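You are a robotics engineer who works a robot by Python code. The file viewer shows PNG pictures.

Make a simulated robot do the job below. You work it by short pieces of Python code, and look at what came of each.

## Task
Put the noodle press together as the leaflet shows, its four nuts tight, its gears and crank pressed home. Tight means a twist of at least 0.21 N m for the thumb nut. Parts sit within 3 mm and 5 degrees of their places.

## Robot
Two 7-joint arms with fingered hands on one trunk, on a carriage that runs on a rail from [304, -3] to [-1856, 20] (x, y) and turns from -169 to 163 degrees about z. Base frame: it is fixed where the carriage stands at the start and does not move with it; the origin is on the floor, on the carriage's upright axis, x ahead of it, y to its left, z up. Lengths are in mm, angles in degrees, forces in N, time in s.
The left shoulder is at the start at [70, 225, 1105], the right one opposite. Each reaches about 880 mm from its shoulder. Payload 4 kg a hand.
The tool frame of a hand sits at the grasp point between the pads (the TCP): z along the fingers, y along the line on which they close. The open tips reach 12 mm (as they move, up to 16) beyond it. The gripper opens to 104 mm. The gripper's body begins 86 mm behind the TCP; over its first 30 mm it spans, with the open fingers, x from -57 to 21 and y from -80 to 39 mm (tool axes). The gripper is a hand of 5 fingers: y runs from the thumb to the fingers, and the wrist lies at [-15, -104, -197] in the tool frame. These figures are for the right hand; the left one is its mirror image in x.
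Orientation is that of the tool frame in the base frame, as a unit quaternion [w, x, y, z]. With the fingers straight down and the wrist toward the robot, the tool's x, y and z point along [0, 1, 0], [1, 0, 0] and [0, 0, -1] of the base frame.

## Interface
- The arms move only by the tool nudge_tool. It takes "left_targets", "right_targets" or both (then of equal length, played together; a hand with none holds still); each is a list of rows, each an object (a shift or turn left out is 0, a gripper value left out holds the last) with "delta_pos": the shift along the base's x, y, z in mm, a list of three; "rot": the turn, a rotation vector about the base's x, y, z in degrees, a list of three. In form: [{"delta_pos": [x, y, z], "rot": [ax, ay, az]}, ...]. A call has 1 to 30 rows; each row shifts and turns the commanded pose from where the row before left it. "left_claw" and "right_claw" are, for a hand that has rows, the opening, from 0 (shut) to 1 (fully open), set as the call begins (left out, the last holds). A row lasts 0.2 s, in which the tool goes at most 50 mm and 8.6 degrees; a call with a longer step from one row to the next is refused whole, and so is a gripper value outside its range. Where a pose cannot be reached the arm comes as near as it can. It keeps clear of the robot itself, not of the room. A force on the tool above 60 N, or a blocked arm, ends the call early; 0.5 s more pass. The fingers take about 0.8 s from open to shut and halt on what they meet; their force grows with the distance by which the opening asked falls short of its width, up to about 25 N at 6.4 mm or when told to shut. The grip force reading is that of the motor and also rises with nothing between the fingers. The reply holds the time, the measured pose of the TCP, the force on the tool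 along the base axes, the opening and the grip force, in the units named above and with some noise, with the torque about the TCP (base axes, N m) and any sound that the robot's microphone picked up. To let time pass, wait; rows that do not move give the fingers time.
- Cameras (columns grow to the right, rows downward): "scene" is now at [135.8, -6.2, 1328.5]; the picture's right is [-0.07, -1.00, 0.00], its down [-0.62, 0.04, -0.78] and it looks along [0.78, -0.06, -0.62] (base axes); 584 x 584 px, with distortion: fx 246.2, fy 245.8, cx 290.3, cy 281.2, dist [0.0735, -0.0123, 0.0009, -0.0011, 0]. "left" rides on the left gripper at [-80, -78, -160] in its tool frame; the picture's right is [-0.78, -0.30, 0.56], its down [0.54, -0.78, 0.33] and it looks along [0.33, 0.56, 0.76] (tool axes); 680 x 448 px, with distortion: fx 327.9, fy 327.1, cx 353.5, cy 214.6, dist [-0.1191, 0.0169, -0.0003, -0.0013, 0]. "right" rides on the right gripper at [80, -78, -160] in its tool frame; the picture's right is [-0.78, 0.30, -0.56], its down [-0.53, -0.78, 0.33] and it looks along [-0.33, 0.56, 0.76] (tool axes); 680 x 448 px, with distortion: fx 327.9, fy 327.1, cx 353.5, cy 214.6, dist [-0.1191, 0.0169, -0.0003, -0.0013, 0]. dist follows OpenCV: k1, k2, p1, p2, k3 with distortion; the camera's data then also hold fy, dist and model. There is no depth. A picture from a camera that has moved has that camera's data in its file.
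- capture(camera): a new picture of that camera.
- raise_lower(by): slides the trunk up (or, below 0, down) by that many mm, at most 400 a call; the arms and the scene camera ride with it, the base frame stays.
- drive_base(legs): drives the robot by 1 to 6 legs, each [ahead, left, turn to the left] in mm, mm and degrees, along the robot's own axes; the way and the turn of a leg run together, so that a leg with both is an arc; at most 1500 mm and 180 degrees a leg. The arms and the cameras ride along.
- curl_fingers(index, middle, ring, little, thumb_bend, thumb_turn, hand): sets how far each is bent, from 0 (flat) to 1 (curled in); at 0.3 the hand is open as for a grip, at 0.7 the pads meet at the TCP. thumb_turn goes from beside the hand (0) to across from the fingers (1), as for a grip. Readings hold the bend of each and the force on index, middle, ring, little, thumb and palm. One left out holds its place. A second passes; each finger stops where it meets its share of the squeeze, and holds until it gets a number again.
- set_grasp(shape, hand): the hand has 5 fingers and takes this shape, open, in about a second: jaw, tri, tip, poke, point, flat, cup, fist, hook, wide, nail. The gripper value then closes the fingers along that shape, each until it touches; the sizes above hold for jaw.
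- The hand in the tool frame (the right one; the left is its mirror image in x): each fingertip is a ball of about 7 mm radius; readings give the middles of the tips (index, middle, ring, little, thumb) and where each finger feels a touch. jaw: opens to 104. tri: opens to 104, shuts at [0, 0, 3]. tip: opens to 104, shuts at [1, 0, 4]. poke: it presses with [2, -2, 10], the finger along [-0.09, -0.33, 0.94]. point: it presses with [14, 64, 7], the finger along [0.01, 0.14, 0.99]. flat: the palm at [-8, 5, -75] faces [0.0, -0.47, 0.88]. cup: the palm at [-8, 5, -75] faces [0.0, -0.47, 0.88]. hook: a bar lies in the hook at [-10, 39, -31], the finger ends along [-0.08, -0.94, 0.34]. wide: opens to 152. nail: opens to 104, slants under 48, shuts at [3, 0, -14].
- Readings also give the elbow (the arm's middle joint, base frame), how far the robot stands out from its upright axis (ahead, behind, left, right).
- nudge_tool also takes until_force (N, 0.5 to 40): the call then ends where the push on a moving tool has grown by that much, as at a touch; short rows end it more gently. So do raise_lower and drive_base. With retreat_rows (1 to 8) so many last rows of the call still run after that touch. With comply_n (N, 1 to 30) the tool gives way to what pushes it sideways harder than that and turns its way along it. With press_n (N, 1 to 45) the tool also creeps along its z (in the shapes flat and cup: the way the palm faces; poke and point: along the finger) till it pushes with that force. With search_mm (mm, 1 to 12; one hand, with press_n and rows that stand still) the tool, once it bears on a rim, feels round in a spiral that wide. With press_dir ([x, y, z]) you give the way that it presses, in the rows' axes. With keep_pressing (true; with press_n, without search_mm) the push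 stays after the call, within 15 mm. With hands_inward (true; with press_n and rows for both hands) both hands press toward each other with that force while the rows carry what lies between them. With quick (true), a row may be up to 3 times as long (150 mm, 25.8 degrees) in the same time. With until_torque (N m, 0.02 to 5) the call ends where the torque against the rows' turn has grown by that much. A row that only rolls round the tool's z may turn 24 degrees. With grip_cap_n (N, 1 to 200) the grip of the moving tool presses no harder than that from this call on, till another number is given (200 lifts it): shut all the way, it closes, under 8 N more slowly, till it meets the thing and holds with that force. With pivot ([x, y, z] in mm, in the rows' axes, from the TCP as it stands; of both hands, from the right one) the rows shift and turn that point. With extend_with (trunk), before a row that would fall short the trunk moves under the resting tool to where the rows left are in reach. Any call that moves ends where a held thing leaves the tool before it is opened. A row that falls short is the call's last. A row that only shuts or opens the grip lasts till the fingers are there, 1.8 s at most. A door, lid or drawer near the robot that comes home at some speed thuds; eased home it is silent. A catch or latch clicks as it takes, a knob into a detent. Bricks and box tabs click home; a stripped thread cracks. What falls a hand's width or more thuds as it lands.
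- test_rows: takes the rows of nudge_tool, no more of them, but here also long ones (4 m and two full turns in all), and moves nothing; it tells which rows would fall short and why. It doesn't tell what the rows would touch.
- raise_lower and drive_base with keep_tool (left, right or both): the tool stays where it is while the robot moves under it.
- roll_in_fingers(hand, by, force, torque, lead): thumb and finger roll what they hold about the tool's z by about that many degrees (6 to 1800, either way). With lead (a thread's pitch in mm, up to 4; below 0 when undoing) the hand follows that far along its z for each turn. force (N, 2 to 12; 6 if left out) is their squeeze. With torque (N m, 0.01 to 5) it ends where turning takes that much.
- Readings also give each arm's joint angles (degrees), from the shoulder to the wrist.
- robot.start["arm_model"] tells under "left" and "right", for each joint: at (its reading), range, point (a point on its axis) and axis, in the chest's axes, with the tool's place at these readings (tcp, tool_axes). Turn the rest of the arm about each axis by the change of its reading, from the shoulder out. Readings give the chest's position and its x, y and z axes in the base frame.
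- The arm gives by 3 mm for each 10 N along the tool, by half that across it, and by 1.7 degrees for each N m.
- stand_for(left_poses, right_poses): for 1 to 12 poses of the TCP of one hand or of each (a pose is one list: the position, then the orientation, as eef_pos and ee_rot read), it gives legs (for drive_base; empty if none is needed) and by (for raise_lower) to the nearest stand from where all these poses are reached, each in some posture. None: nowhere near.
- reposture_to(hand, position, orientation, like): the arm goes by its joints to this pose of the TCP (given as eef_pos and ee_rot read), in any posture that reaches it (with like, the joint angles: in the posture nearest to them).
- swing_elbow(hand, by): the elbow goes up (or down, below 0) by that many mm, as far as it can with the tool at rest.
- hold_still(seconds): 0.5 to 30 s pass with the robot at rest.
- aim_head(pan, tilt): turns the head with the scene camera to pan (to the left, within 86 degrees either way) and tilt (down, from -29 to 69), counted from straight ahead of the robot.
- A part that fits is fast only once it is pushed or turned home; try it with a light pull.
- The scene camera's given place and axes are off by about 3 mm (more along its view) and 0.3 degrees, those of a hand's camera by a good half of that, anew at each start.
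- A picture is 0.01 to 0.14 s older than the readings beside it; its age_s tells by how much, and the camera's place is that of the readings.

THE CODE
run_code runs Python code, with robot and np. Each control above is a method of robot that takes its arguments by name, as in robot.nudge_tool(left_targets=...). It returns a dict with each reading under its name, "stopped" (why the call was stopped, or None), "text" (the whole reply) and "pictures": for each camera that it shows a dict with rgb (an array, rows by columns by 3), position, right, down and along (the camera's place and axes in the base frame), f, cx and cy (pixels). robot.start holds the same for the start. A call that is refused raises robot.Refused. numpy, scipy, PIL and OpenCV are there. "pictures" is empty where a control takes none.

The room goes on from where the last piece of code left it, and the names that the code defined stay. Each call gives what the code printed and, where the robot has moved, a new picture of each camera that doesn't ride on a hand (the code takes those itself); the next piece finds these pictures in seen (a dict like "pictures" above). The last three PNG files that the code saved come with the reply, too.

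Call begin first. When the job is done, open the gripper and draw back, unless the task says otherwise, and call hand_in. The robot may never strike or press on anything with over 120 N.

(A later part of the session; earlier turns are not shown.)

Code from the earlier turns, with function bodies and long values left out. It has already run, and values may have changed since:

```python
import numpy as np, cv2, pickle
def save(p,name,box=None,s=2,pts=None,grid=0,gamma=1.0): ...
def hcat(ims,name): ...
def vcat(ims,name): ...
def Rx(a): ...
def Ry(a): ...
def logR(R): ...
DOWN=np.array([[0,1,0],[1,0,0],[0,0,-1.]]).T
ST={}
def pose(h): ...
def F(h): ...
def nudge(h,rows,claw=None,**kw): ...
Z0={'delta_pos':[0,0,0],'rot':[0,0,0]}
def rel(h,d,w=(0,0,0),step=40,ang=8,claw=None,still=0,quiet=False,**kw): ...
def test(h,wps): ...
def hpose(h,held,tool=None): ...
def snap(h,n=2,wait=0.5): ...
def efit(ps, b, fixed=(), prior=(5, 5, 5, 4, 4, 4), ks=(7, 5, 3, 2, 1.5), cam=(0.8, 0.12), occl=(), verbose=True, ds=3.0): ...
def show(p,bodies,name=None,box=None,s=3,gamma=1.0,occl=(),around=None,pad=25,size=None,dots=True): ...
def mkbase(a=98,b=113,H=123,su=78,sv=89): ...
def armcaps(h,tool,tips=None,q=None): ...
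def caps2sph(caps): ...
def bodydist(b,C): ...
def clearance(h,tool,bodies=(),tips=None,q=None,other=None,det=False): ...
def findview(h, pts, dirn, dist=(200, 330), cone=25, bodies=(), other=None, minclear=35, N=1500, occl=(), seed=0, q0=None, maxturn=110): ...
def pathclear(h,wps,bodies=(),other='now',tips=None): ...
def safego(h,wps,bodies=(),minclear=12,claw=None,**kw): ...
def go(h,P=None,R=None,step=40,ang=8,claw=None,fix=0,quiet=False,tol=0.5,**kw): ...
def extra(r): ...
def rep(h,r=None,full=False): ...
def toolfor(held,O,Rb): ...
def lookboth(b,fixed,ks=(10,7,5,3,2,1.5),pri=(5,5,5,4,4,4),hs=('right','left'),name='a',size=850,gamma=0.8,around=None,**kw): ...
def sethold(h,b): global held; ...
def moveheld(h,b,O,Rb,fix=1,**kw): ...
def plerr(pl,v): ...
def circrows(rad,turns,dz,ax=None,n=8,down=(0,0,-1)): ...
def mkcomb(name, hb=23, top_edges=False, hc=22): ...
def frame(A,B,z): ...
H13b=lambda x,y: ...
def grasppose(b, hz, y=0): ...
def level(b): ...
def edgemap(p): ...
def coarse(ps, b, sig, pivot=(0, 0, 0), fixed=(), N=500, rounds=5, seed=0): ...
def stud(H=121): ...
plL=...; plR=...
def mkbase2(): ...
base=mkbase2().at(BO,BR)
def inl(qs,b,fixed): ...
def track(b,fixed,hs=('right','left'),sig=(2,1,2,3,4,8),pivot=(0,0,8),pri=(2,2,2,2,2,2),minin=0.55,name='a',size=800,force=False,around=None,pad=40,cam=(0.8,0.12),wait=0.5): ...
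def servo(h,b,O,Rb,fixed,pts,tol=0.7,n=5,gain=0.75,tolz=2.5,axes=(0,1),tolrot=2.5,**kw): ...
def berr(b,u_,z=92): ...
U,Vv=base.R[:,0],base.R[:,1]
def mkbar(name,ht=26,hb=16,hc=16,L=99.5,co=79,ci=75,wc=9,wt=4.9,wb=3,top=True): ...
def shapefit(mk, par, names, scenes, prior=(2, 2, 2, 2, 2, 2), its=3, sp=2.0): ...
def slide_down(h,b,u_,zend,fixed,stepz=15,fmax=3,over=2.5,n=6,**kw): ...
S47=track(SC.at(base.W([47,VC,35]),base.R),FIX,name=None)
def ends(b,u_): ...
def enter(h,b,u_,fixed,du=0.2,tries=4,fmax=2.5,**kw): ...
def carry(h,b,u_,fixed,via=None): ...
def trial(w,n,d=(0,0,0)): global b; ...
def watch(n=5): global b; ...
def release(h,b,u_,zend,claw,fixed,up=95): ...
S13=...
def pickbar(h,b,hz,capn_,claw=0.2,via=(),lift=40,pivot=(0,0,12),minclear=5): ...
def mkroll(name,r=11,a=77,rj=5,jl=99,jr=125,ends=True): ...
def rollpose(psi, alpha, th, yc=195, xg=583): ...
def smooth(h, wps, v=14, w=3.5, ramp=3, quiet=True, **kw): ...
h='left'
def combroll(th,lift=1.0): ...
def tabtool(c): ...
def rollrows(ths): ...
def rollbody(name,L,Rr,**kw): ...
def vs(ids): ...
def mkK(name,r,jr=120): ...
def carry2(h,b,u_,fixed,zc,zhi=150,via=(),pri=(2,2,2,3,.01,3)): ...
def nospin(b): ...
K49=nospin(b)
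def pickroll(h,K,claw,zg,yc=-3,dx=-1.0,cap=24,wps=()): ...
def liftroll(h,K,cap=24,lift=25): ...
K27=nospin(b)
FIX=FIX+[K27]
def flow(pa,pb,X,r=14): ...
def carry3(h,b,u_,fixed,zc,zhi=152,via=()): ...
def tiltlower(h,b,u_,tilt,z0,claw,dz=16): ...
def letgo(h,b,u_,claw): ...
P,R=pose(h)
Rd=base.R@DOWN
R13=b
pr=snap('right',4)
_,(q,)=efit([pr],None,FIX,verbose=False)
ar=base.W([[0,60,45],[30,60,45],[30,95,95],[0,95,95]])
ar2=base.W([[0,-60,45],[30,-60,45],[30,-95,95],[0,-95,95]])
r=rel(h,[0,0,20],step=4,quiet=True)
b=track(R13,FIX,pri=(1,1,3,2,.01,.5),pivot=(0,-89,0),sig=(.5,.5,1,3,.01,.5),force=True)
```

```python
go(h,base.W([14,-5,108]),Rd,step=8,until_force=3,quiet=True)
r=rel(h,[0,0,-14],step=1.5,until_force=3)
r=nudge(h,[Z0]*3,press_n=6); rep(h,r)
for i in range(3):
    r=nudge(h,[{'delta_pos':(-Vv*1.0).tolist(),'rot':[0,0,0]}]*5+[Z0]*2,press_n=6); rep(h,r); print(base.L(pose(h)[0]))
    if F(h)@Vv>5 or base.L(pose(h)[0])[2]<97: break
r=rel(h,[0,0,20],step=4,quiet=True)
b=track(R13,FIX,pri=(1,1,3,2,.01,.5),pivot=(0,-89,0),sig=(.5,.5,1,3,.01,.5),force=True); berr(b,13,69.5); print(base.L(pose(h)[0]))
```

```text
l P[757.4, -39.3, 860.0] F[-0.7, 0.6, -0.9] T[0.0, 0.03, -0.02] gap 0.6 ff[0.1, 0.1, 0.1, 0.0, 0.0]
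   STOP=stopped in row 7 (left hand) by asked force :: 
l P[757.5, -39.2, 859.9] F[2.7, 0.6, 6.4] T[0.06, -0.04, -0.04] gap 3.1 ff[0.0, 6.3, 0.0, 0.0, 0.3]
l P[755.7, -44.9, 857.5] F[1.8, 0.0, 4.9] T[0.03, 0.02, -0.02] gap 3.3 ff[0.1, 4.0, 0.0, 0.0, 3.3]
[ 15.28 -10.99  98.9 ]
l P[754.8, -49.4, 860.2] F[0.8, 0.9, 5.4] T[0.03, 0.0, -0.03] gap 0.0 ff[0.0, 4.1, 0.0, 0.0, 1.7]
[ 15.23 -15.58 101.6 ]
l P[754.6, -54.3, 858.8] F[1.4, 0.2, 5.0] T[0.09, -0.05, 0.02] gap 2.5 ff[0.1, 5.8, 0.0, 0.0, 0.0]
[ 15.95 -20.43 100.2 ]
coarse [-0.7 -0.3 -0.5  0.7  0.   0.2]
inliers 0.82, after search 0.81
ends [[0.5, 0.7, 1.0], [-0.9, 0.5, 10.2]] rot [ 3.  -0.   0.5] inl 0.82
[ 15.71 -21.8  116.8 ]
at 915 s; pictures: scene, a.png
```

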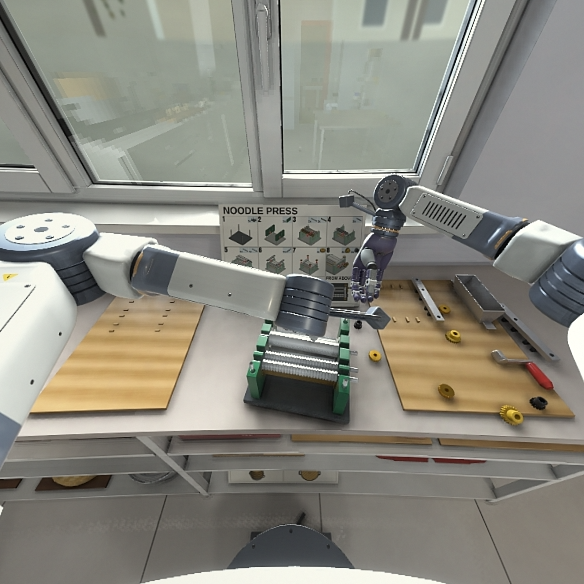

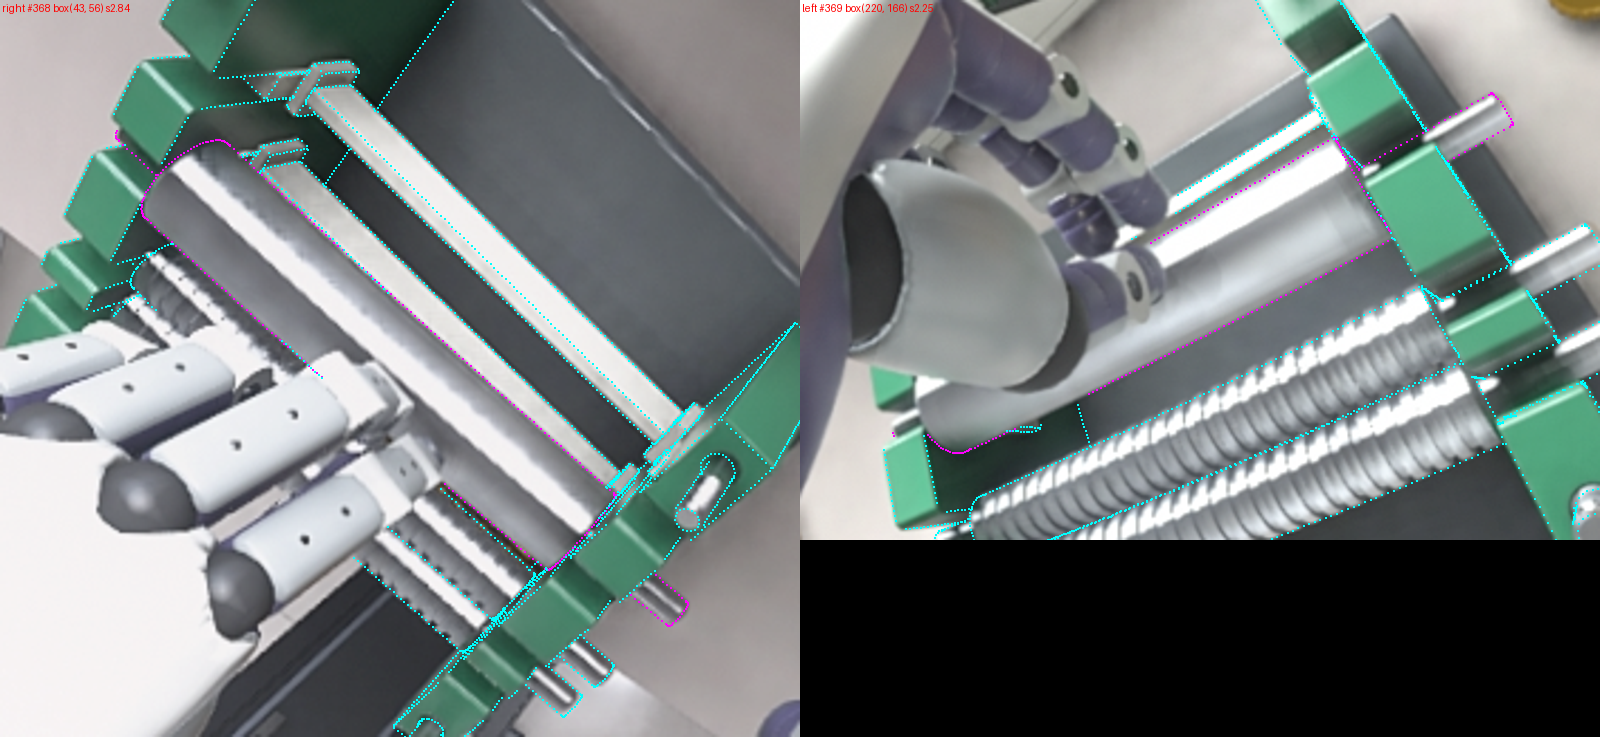

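```python
R13=b
Rp=base.R@Rx(-50)@DOWN
P,R=pose(h)
def tipW(h,i): P,R=pose(h); return P+R@np.array(ST[h+'_fingertips'][i])
ti=np.array(ST['left_fingertips'][0]); print(ti)
Pc=base.W([12.5,122,80.8])-Rp@ti
safego(h,[(P+[0,0,30],R),(base.W([13,140,150]),base.R@Rx(-25)@DOWN),(Pc+[0,0,30],Rp),(Pc,Rp)],FIX+[R13],minclear=5,step=25,ang=6)
go(h,Pc,Rp,fix=1,quiet=True)
p=snap(h); _,(q,)=efit([p],None,FIX,verbose=True); print(base.L(tipW(h,0)))
show(q,[R13]+FIX,'a',size=900,around=base.W([[-30,130,60],[50,130,60],[-30,60,100],[50,60,100]]))
```

```text
[-9.   7.7  3.8]
path {'plate': 14.2, 'cutter2': 24.4, 'roller': 11.8, 'base': 42.8, 'scraper': 19.3, 'comb': 28.0, 'cutter': 40.1} ikerr 0.0 q [ 70.  66. -95. 120.  67. -15.  68.]
efit d  sd  inl 0/0 fixed 539/994 cam [[1.1, -0.1, -0.5, -0.1, 0.1, 0.1]]
[ 13.34 121.77  81.02]
at 922 s; pictures: scene, a.png
```

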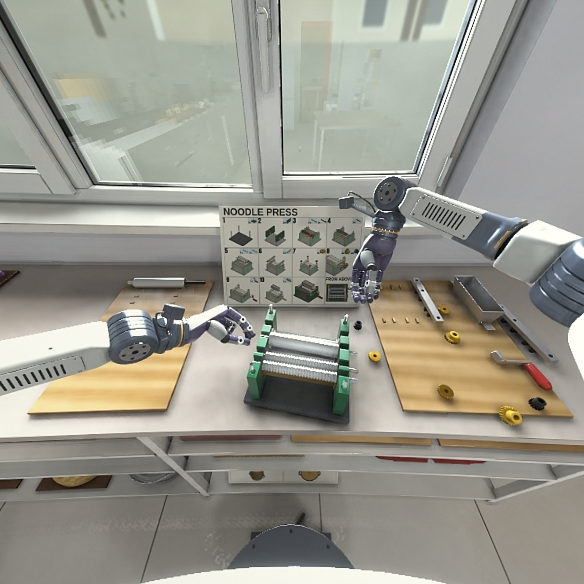

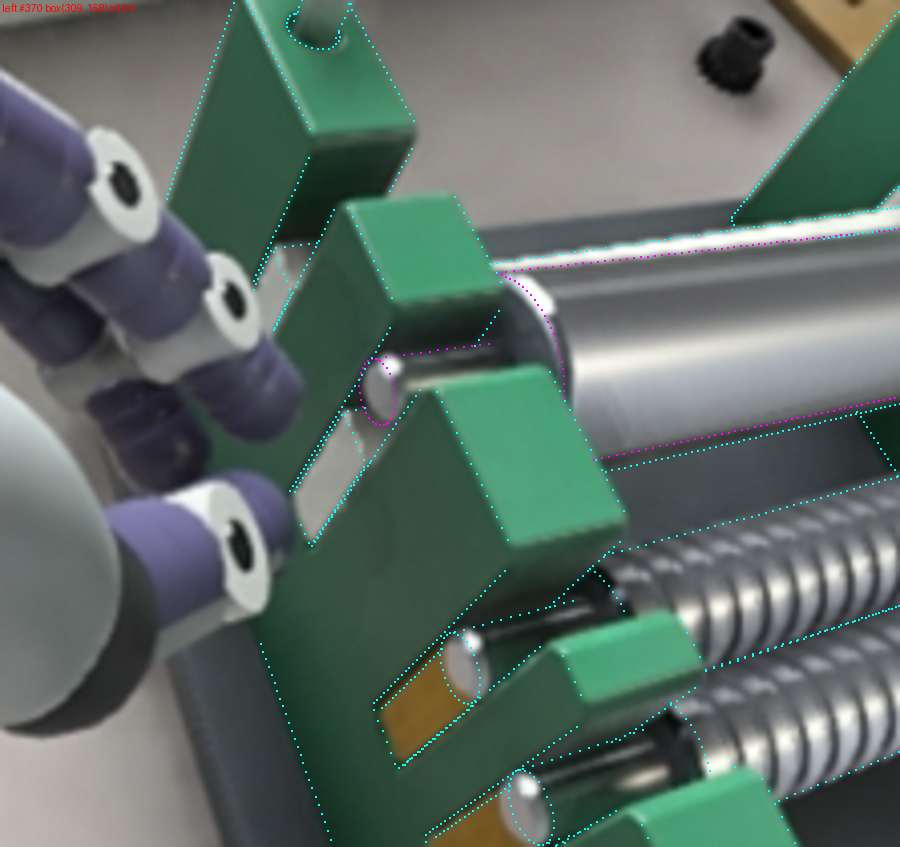

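```python
r=rel(h,-Vv*19,step=1,until_force=5); print(base.L(tipW(h,0)),ST['left_touch'])
p1=snap(h)
r=rel(h,Vv*12,step=4,quiet=True)
b=track(R13.at(R13.O-[0,0,2],R13.R@Rx(-1.5)),FIX,pri=(1,1,3,2,.01,.5),pivot=(0,-89,0),sig=(.5,.5,1,3,.01,.5),force=True,around=base.W([[-30,130,60],[50,130,60],[-30,0,100],[50,0,100]])); berr(b,13,69.5)
save(p1,'b',box=(280,130,520,370),s=3)
```

```text
l P[768.4, 84.1, 834.3] F[-0.4, 2.7, 0.0] T[-0.02, 0.01, -0.02] gap 2.0 ff[2.5, 0.0, 0.0, 0.0, 0.0]
   STOP=stopped in row 19 (left hand) by asked force :: 
[ 11.33 109.38  80.12] [[-13.4, 8.2, 11.7], None, None, None, None]
coarse [-0.4 -0.2 -0.2  1.8 -0.   0.1]
inliers 0.90, after search 0.90
ends [[0.4, -0.8, 0.6], [-0.9, -1.1, 10.8]] rot [ 3.3 -0.   0.4] inl 0.90
at 928 s; pictures: scene, a.png, b.png
```

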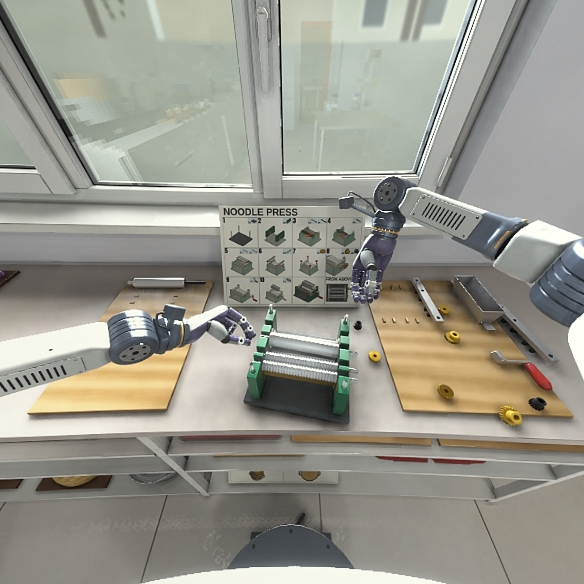

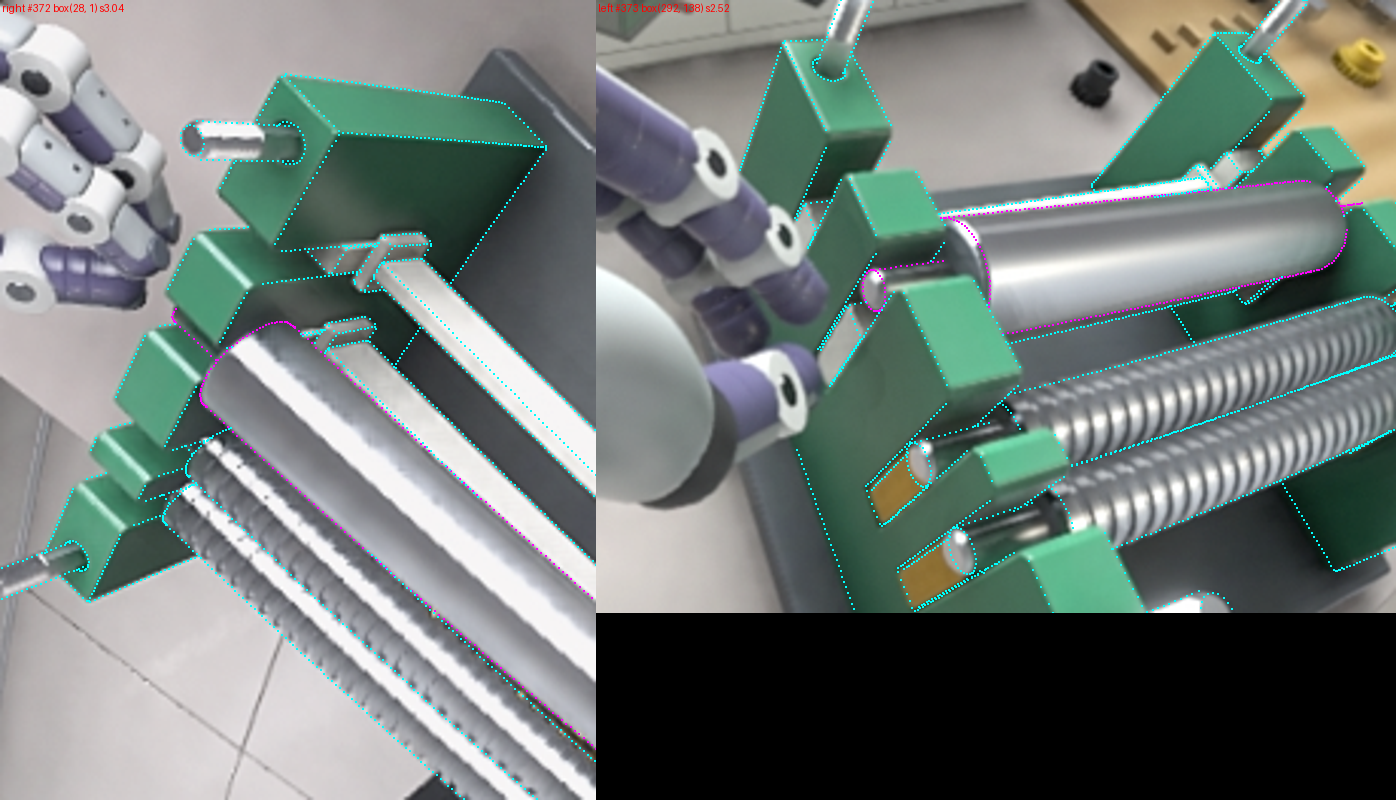

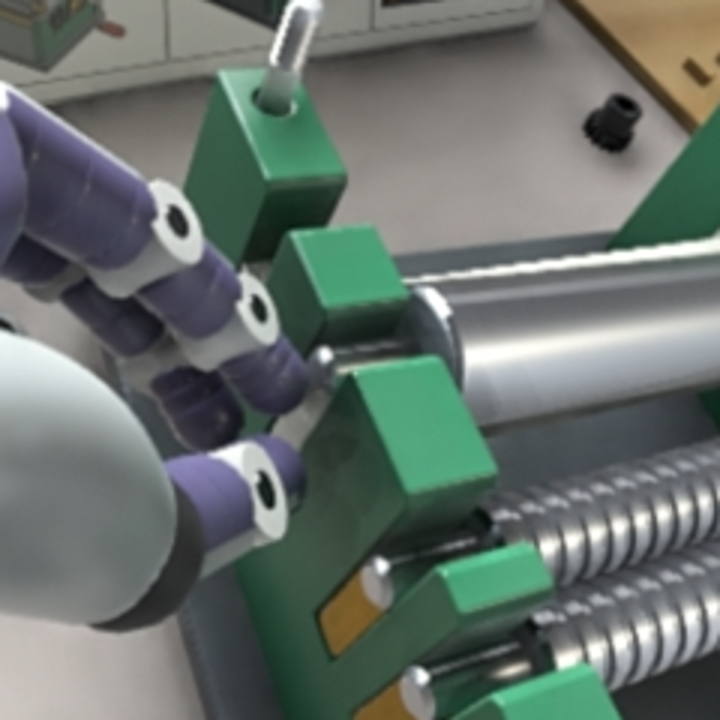

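```python
R13=b
r=rel(h,-Vv*11+U*0.8,step=2,quiet=True)
r=nudge(h,[Z0]*6,press_n=7,press_dir=(-Vv).tolist()); rep(h,r); print(base.L(tipW(h,0)),ST['left_touch'])
p1=snap(h,2,0)
r=rel(h,Vv*12,step=4,quiet=True)
b=track(R13.at(R13.O-[0,0,2],R13.R@Rx(-1.5)),FIX,pri=(1,1,3,2,.01,.5),pivot=(0,-89,0),sig=(.5,.5,1,3,.01,.5),force=True,around=base.W([[-30,130,60],[50,130,60],[-30,0,100],[50,0,100]])); berr(b,13,69.5)
save(p1,'b',box=(280,130,520,370),s=3)
```

```text
l P[769.4, 83.9, 836.4] F[2.0, 6.6, 2.0] T[-0.02, 0.01, 0.11] gap 2.3 ff[7.0, 0.0, 0.0, 0.0, 0.0]
[ 12.02 110.66  80.76] [[-11.2, 8.2, 12.2], None, None, None, None]
coarse [-0.2  0.5 -0.4  1.1  0.   0. ]
inliers 0.91, after search 0.90
ends [[0.3, -1.0, 0.5], [-1.1, -1.3, 10.7]] rot [ 3.3 -0.   0.4] inl 0.91
at 932 s; pictures: scene, a.png, b.png
```

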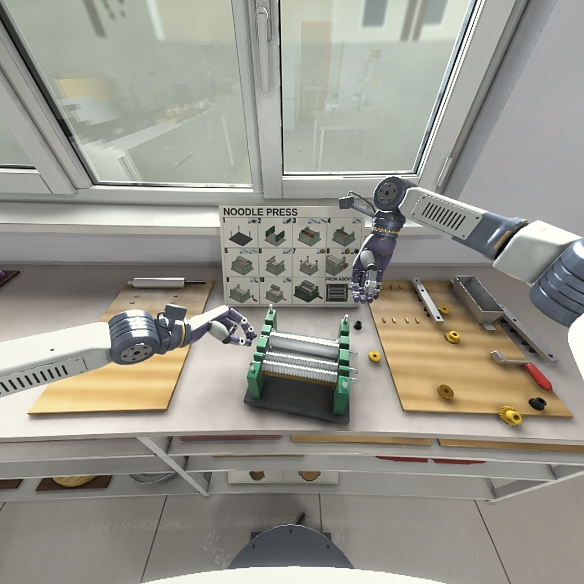

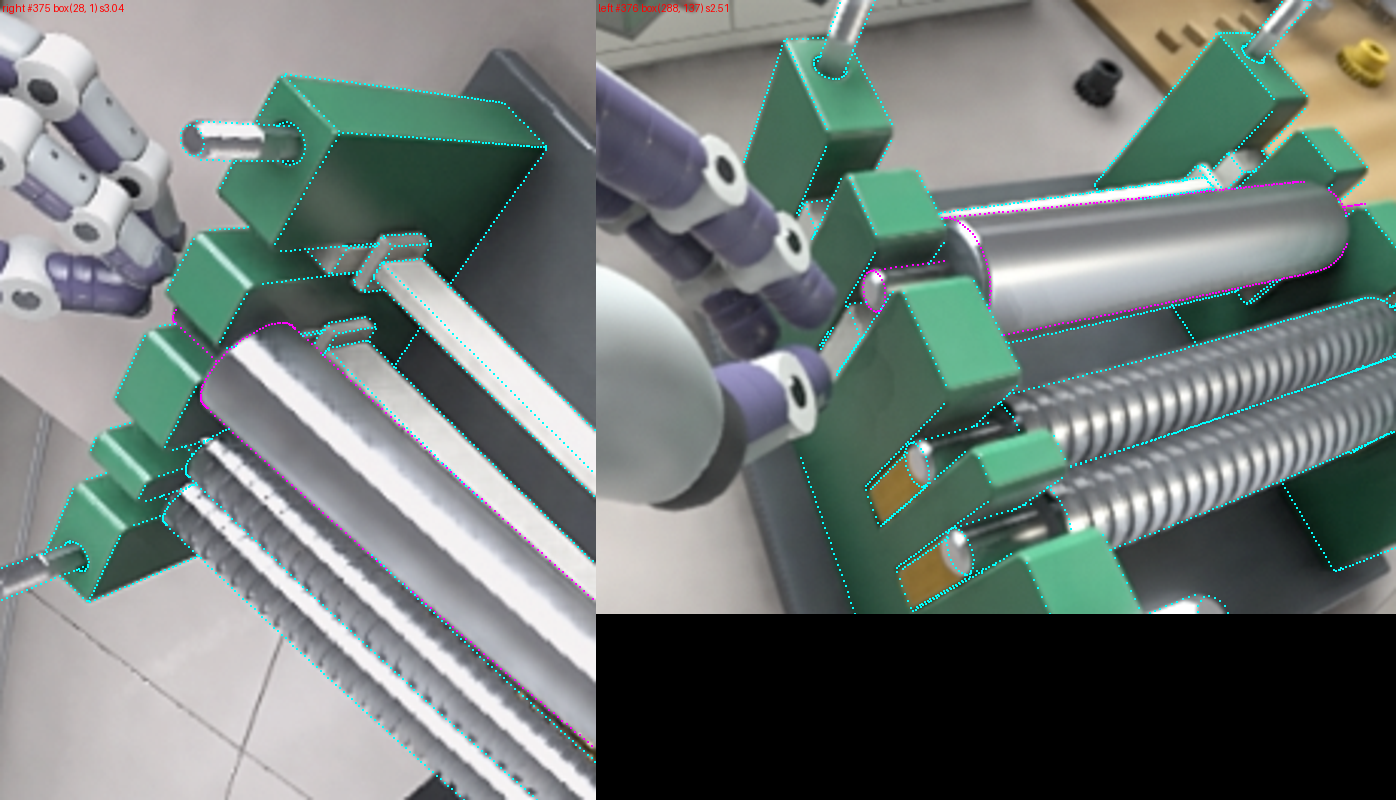

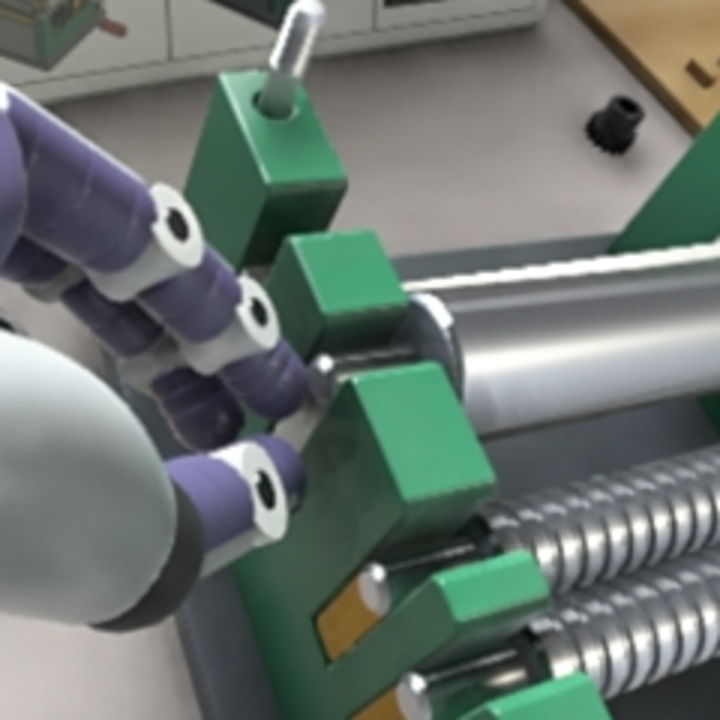

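```python
R13=b; ps=[snap('right',3),snap('left',3,0)]
for nm,o in (('S13',S13),('S47',S47),('plL',plL),('plR',plR),('R13',R13),('K27',K27),('K49',K49)):
    fx=[x for x in FIX+[R13] if x is not o]
    bb,qs=efit(ps,o,fx,prior=(1,2,1,.5,.5,.5),ks=(3,2,1.5,1.5),verbose=False); print(nm,base.L(o.O),'->',base.L(bb.O),logR(base.R.T@bb.R))
hcat([show(qs[0],[S13,R13]+FIX,around=base.W([[0,60,35],[30,60,35],[30,95,75],[0,95,75]]),size=600,pad=8,gamma=.7),show(qs[1],[S13,R13]+FIX,around=base.W([[0,60,35],[30,60,35],[30,105,85],[0,105,85]]),size=600,pad=8,gamma=.7),show(qs[1],[S13,R13]+FIX,around=base.W([[0,-60,35],[30,-60,35],[30,-95,85],[0,-95,85]]),size=600,pad=8,gamma=.7)],'a')
```

```text
S13 [12.69  0.68 35.1 ] -> [12.62  0.3  35.54] [0.2  0.47 0.3 ]
S47 [47.28  0.67 35.13] -> [47.47  0.59 35.4 ] [0.09 0.36 0.36]
plL [-0.37 89.99 92.04] -> [-0.73 90.56 91.83] [-0.36  0.01  0.33]
plR [ -0.55 -89.49  92.21] -> [  0.21 -90.13  91.57] [-0.05  0.04 -0.2 ]
R13 [12.64 -0.86 75.11] -> [12.63 -0.72 75.08] [ 3.27 -0.02  0.45]
K27 [-28.05   0.6   69.92] -> [-27.58  -0.03  70.61] [0.36 0.   0.35]
K49 [-49.06  -0.68  70.16] -> [-49.27  -0.16  69.61] [0.25 0.   0.05]
at 933 s; pictures: scene, a.png
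```

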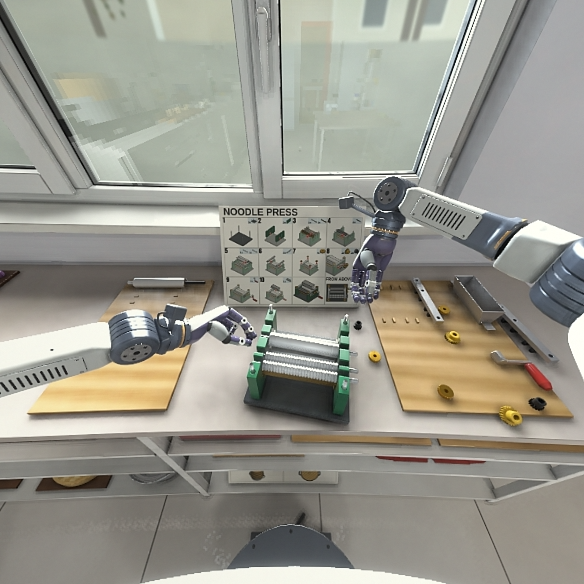

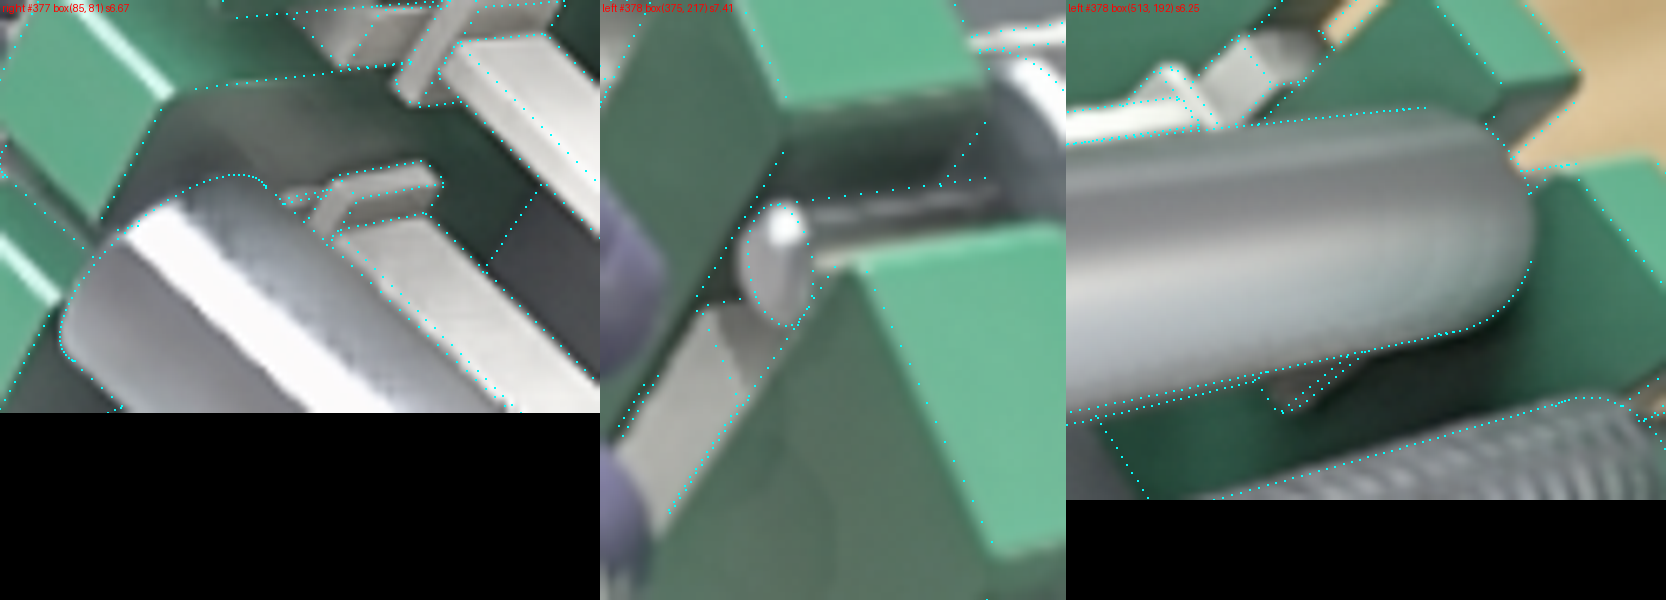

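```python
P,R=pose(h)
safego(h,[(P+Vv*12+[0,0,45],R),(base.W([13,100,150]),base.R@Rx(-20)@DOWN),(base.W([13,46,125]),Rd)],FIX+[R13],minclear=3,step=25,ang=6)
r=go(h,base.W([13,46,108]),Rd,step=5,until_force=4,quiet=True)
r=nudge(h,[Z0]*8,press_n=11); rep(h,r); print(base.L(pose(h)[0]))
r=rel(h,[0,0,20],step=4,quiet=True); r=rel(h,Vv*-50,step=15,quiet=True)
b=track(R13.at(R13.O-[0,0,2],R13.R@Rx(-1.5)),FIX,pri=(1,1,3,2,.01,.5),pivot=(0,-89,0),sig=(.5,.5,1,3,.01,.5),force=True); berr(b,13,69.5)
```

```text
path {'base': 38.0, 'plate': 18.2, 'scraper': 35.6, 'comb': 40.9, 'cutter': 46.9, 'cutter2': 33.8, 'roller': 19.2} ikerr 0.0 q [ 91.  29. -95. 125.  51. -84.  89.]
l P[765.7, 8.7, 861.7] F[0.9, -0.7, 12.0] T[0.13, -0.11, -0.04] gap 2.2 ff[0.1, 11.5, 0.0, 0.0, 0.2]
[ 15.09  43.53 103.1 ]
coarse [ 0.4  0.3  0.5  1.9 -0.   0.2]
inliers 0.84, after search 0.85
ends [[0.9, -1.0, 1.2], [-0.9, -1.2, 10.8]] rot [ 3.1 -0.   0.6] inl 0.85
at 943 s; pictures: scene, a.png
```

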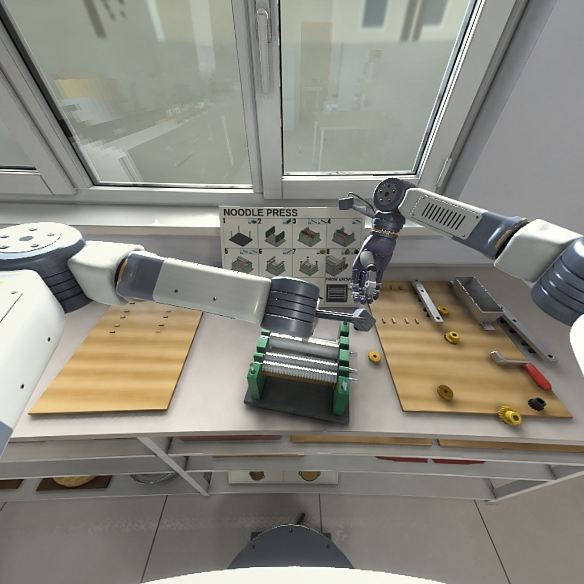

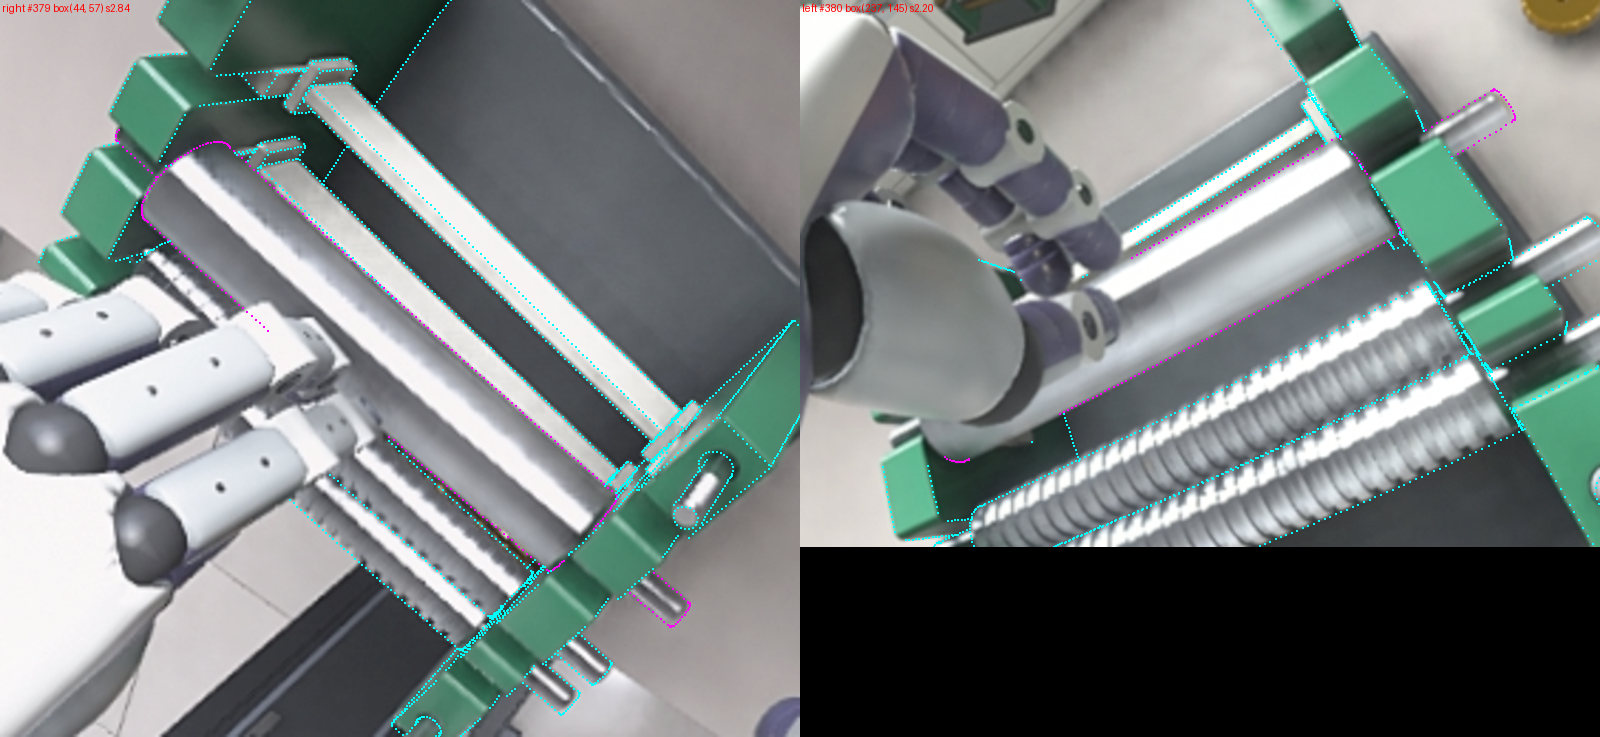

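```python
R13=nospin(b); Rg=base.R@Ry(25)@DOWN; Pg=R13.W([0,-2,0])+Rg[:,2]*1.0+Rg[:,1]*0.5
print(test(h,[(Pg-Rg[:,2]*45,Rg),(Pg,Rg)])[:40])
go(h,Pg-Rg[:,2]*45,Rg,step=10,ang=4,claw=0.36,quiet=True)
go(h,Pg-Rg[:,2]*22,Rg,step=6,quiet=True,until_force=5,fix=1)
r=go(h,Pg,Rg,step=2,until_force=5); print(R13.L(pose(h)[0]))
r=nudge(h,[Z0]*4,claw=0,grip_cap_n=18); rep(h,r); print(ST['left_touch'])
hd=sethold(h,R13); P,R=toolfor(hd,base.W([13,-0.3,83]),base.R)
r=go(h,P,R,step=1.5,ang=0.7,until_force=8)
b=track(R13.at(*hpose(h,hd)),FIX,pri=(1,1,2,2,.01,.5),pivot=(0,0,0),sig=(.5,.5,2,2,.01,.5),force=True); berr(b,13,69.5); print(b.L(pose(h)[0]),ST['left_touch'])
```

```text
every row is in reach
left fingertips at
l P[753.2, -36.6, 834.8] F[2.3, -0.7, 2.0] T[-0.02, 0.08, 0.03] gap 35.1 ff[0.0, 0.1, 0.1, 0.0, 2.2]
[-1.78 -2.39  0.82]
l P[753.5, -37.9, 833.8] F[0.9, -1.3, 0.2] T[0.0, 0.0, 0.0] gap 23.6 ff[9.6, 8.1, 0.1, 0.1, 15.8]
[[-9.6, 17.2, 2.8], [9.6, 16.5, 1.6], None, None, [0.5, -14.6, 3.0]]
l P[753.4, -36.3, 839.8] F[1.2, -0.2, -4.3] T[0.02, 0.02, 0.02] gap 23.4 ff[9.8, 8.2, 0.0, 0.1, 16.2]
coarse [-0.5 -0.4  0.3 -1.1  0.   0.5]
inliers 0.85, after search 0.86
ends [[-0.1, 1.5, 12.5], [-1.6, 1.5, 11.2]] rot [-0.4  0.   0.5] inl 0.86
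[-0.86 -4.87 -0.31] [[-9.4, 17.0, 3.2], [9.4, 15.4, 1.5], None, None, [-0.4, -14.2, 2.2]]
at 953 s; pictures: scene, a.png
```

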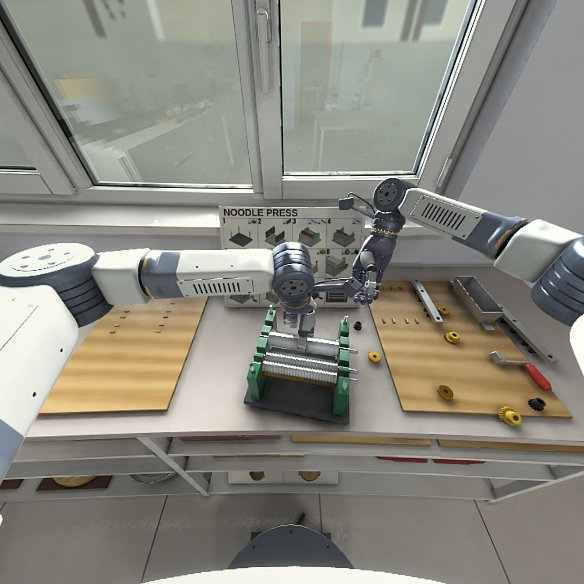

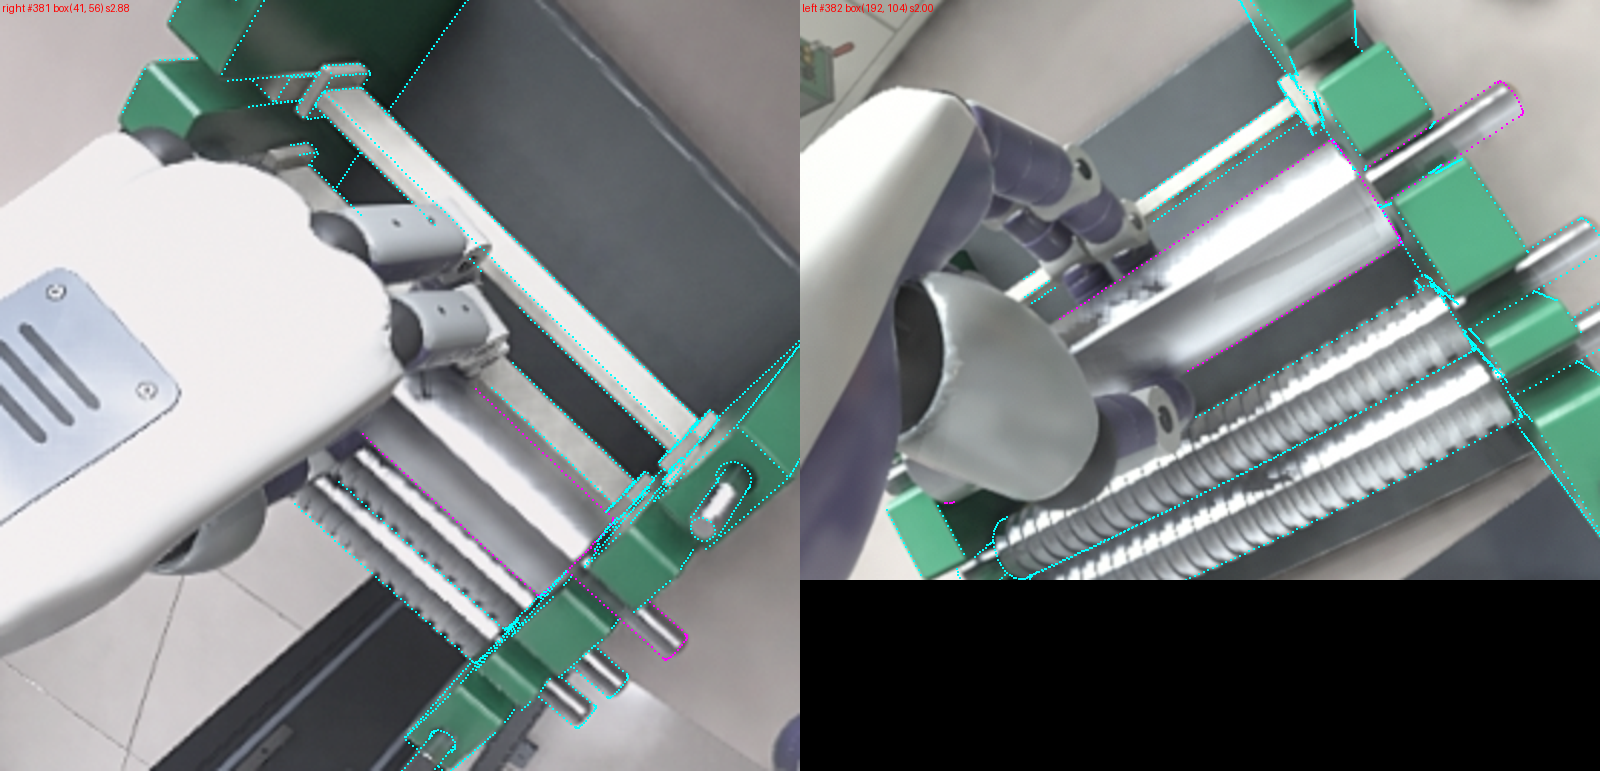

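```python
kw5=dict(pri=(1,1,2,2,.01,.5),pivot=(0,0,0),sig=(.5,.5,2,2,.01,.5),minin=0.72)
hd=sethold(h,b)
r=rel(h,-Vv*2.2+U*0.5+[0,0,0.5],step=0.8,until_force=5,quiet=True)
b=track(b.at(*hpose(h,hd)),FIX,name=None,**kw5); berr(b,13,69.5); rep(h)
hd=sethold(h,b)
r=rel(h,[0,0,-6],step=1.2,until_force=5)
b=track(b.at(*hpose(h,hd)),FIX,**kw5); berr(b,13,69.5); print(b.L(pose(h)[0]))
```

```text
ends [[-0.1, 0.1, 12.2], [-0.8, 0.1, 11.4]] rot [-0.3  0.   0.2] inl 0.90
l P[754.2, -37.2, 840.2] F[-0.4, 0.5, -3.6] T[0.0, 0.01, -0.03] gap 23.7 ff[9.8, 8.4, 0.1, 0.0, 16.6]
l P[753.2, -37.4, 834.3] F[0.4, 2.0, -3.5] T[0.0, 0.02, 0.03] gap 23.8 ff[9.0, 8.6, 0.1, 0.0, 16.8]
ends [[-0.3, 0.7, 10.8], [-0.8, 0.5, 2.2]] rot [-2.8  0.2  0.2] inl 0.84
[-1.04 -4.99 -0.55]
at 956 s; pictures: scene, a.png
```

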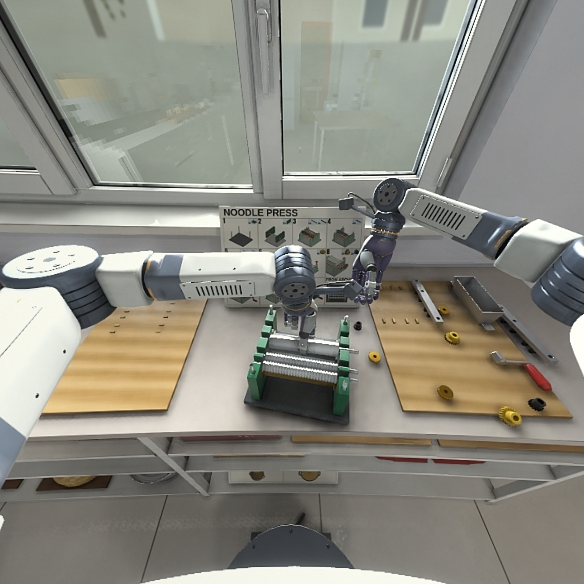

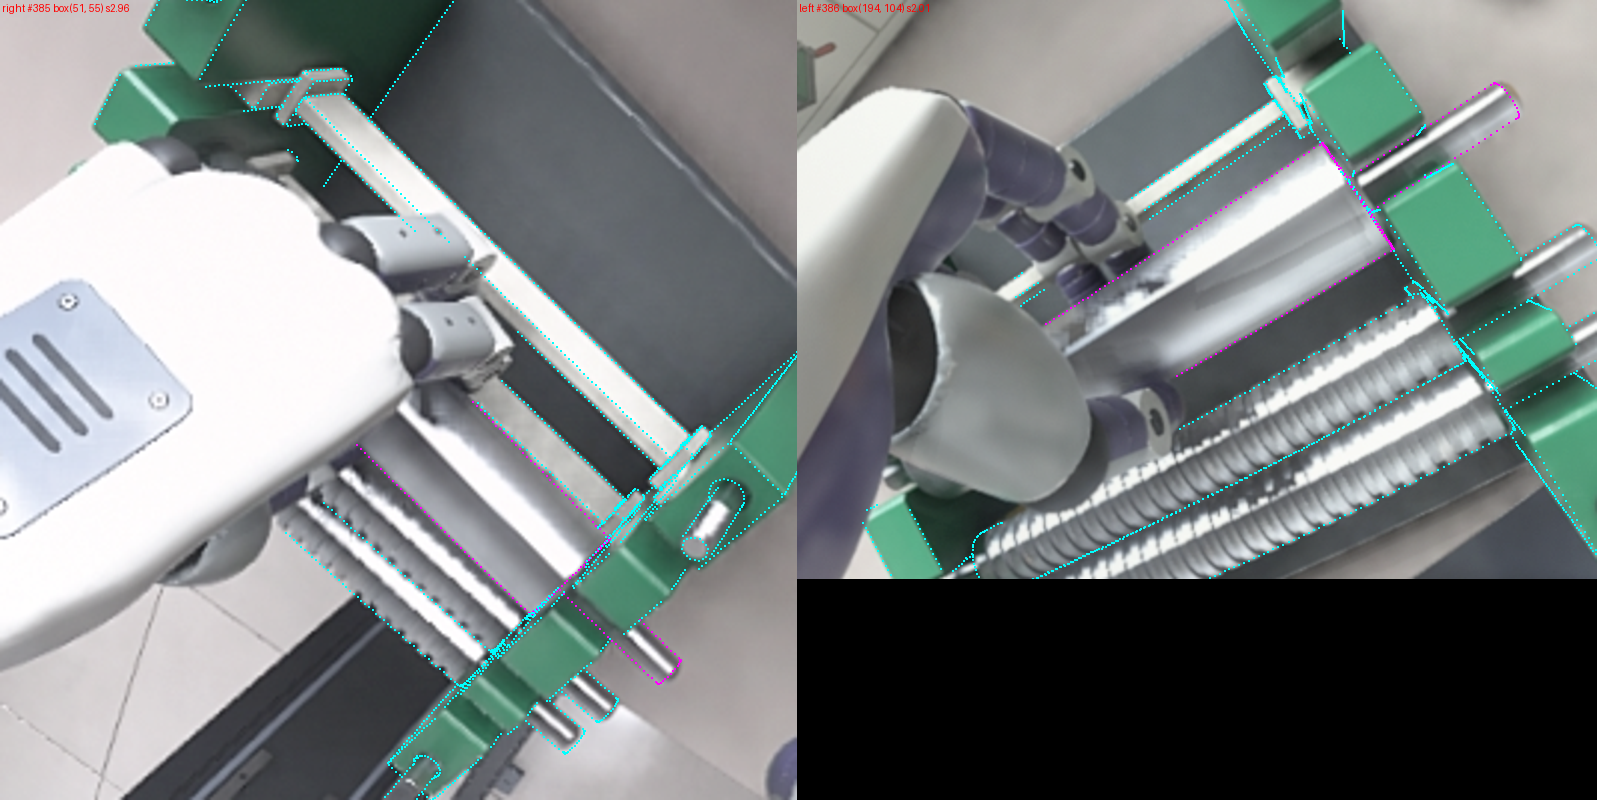

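```python
hd=sethold(h,b)
r=rel(h,[0,0,2.5],U*1.5,step=1,ang=0.6,until_force=6)
b=track(b.at(*hpose(h,hd)),FIX,name=None,**kw5); berr(b,13,69.5); hd=sethold(h,b)
r=rel(h,Vv*2.5,step=0.6,until_force=6)
b=track(b.at(*hpose(h,hd)),FIX,**kw5); berr(b,13,69.5); print(b.L(pose(h)[0]))
```

```text
l P[754.0, -37.0, 836.0] F[0.3, 0.5, -4.1] T[0.0, 0.0, 0.02] gap 23.8 ff[9.6, 8.7, 0.0, 0.1, 16.7]
ends [[-0.2, 0.3, 10.5], [-0.5, 0.3, 7.2]] rot [-1.1 -0.   0.1] inl 0.84
l P[753.7, -36.1, 837.8] F[0.1, -1.2, -4.4] T[0.03, 0.0, 0.04] gap 23.8 ff[9.9, 8.1, 0.0, 0.0, 16.6]
ends [[0.5, 1.4, 9.4], [-0.3, 1.4, 8.3]] rot [-0.4 -0.   0.3] inl 0.89
[-1.55 -4.26  0.61]
at 959 s; pictures: scene, a.png
```

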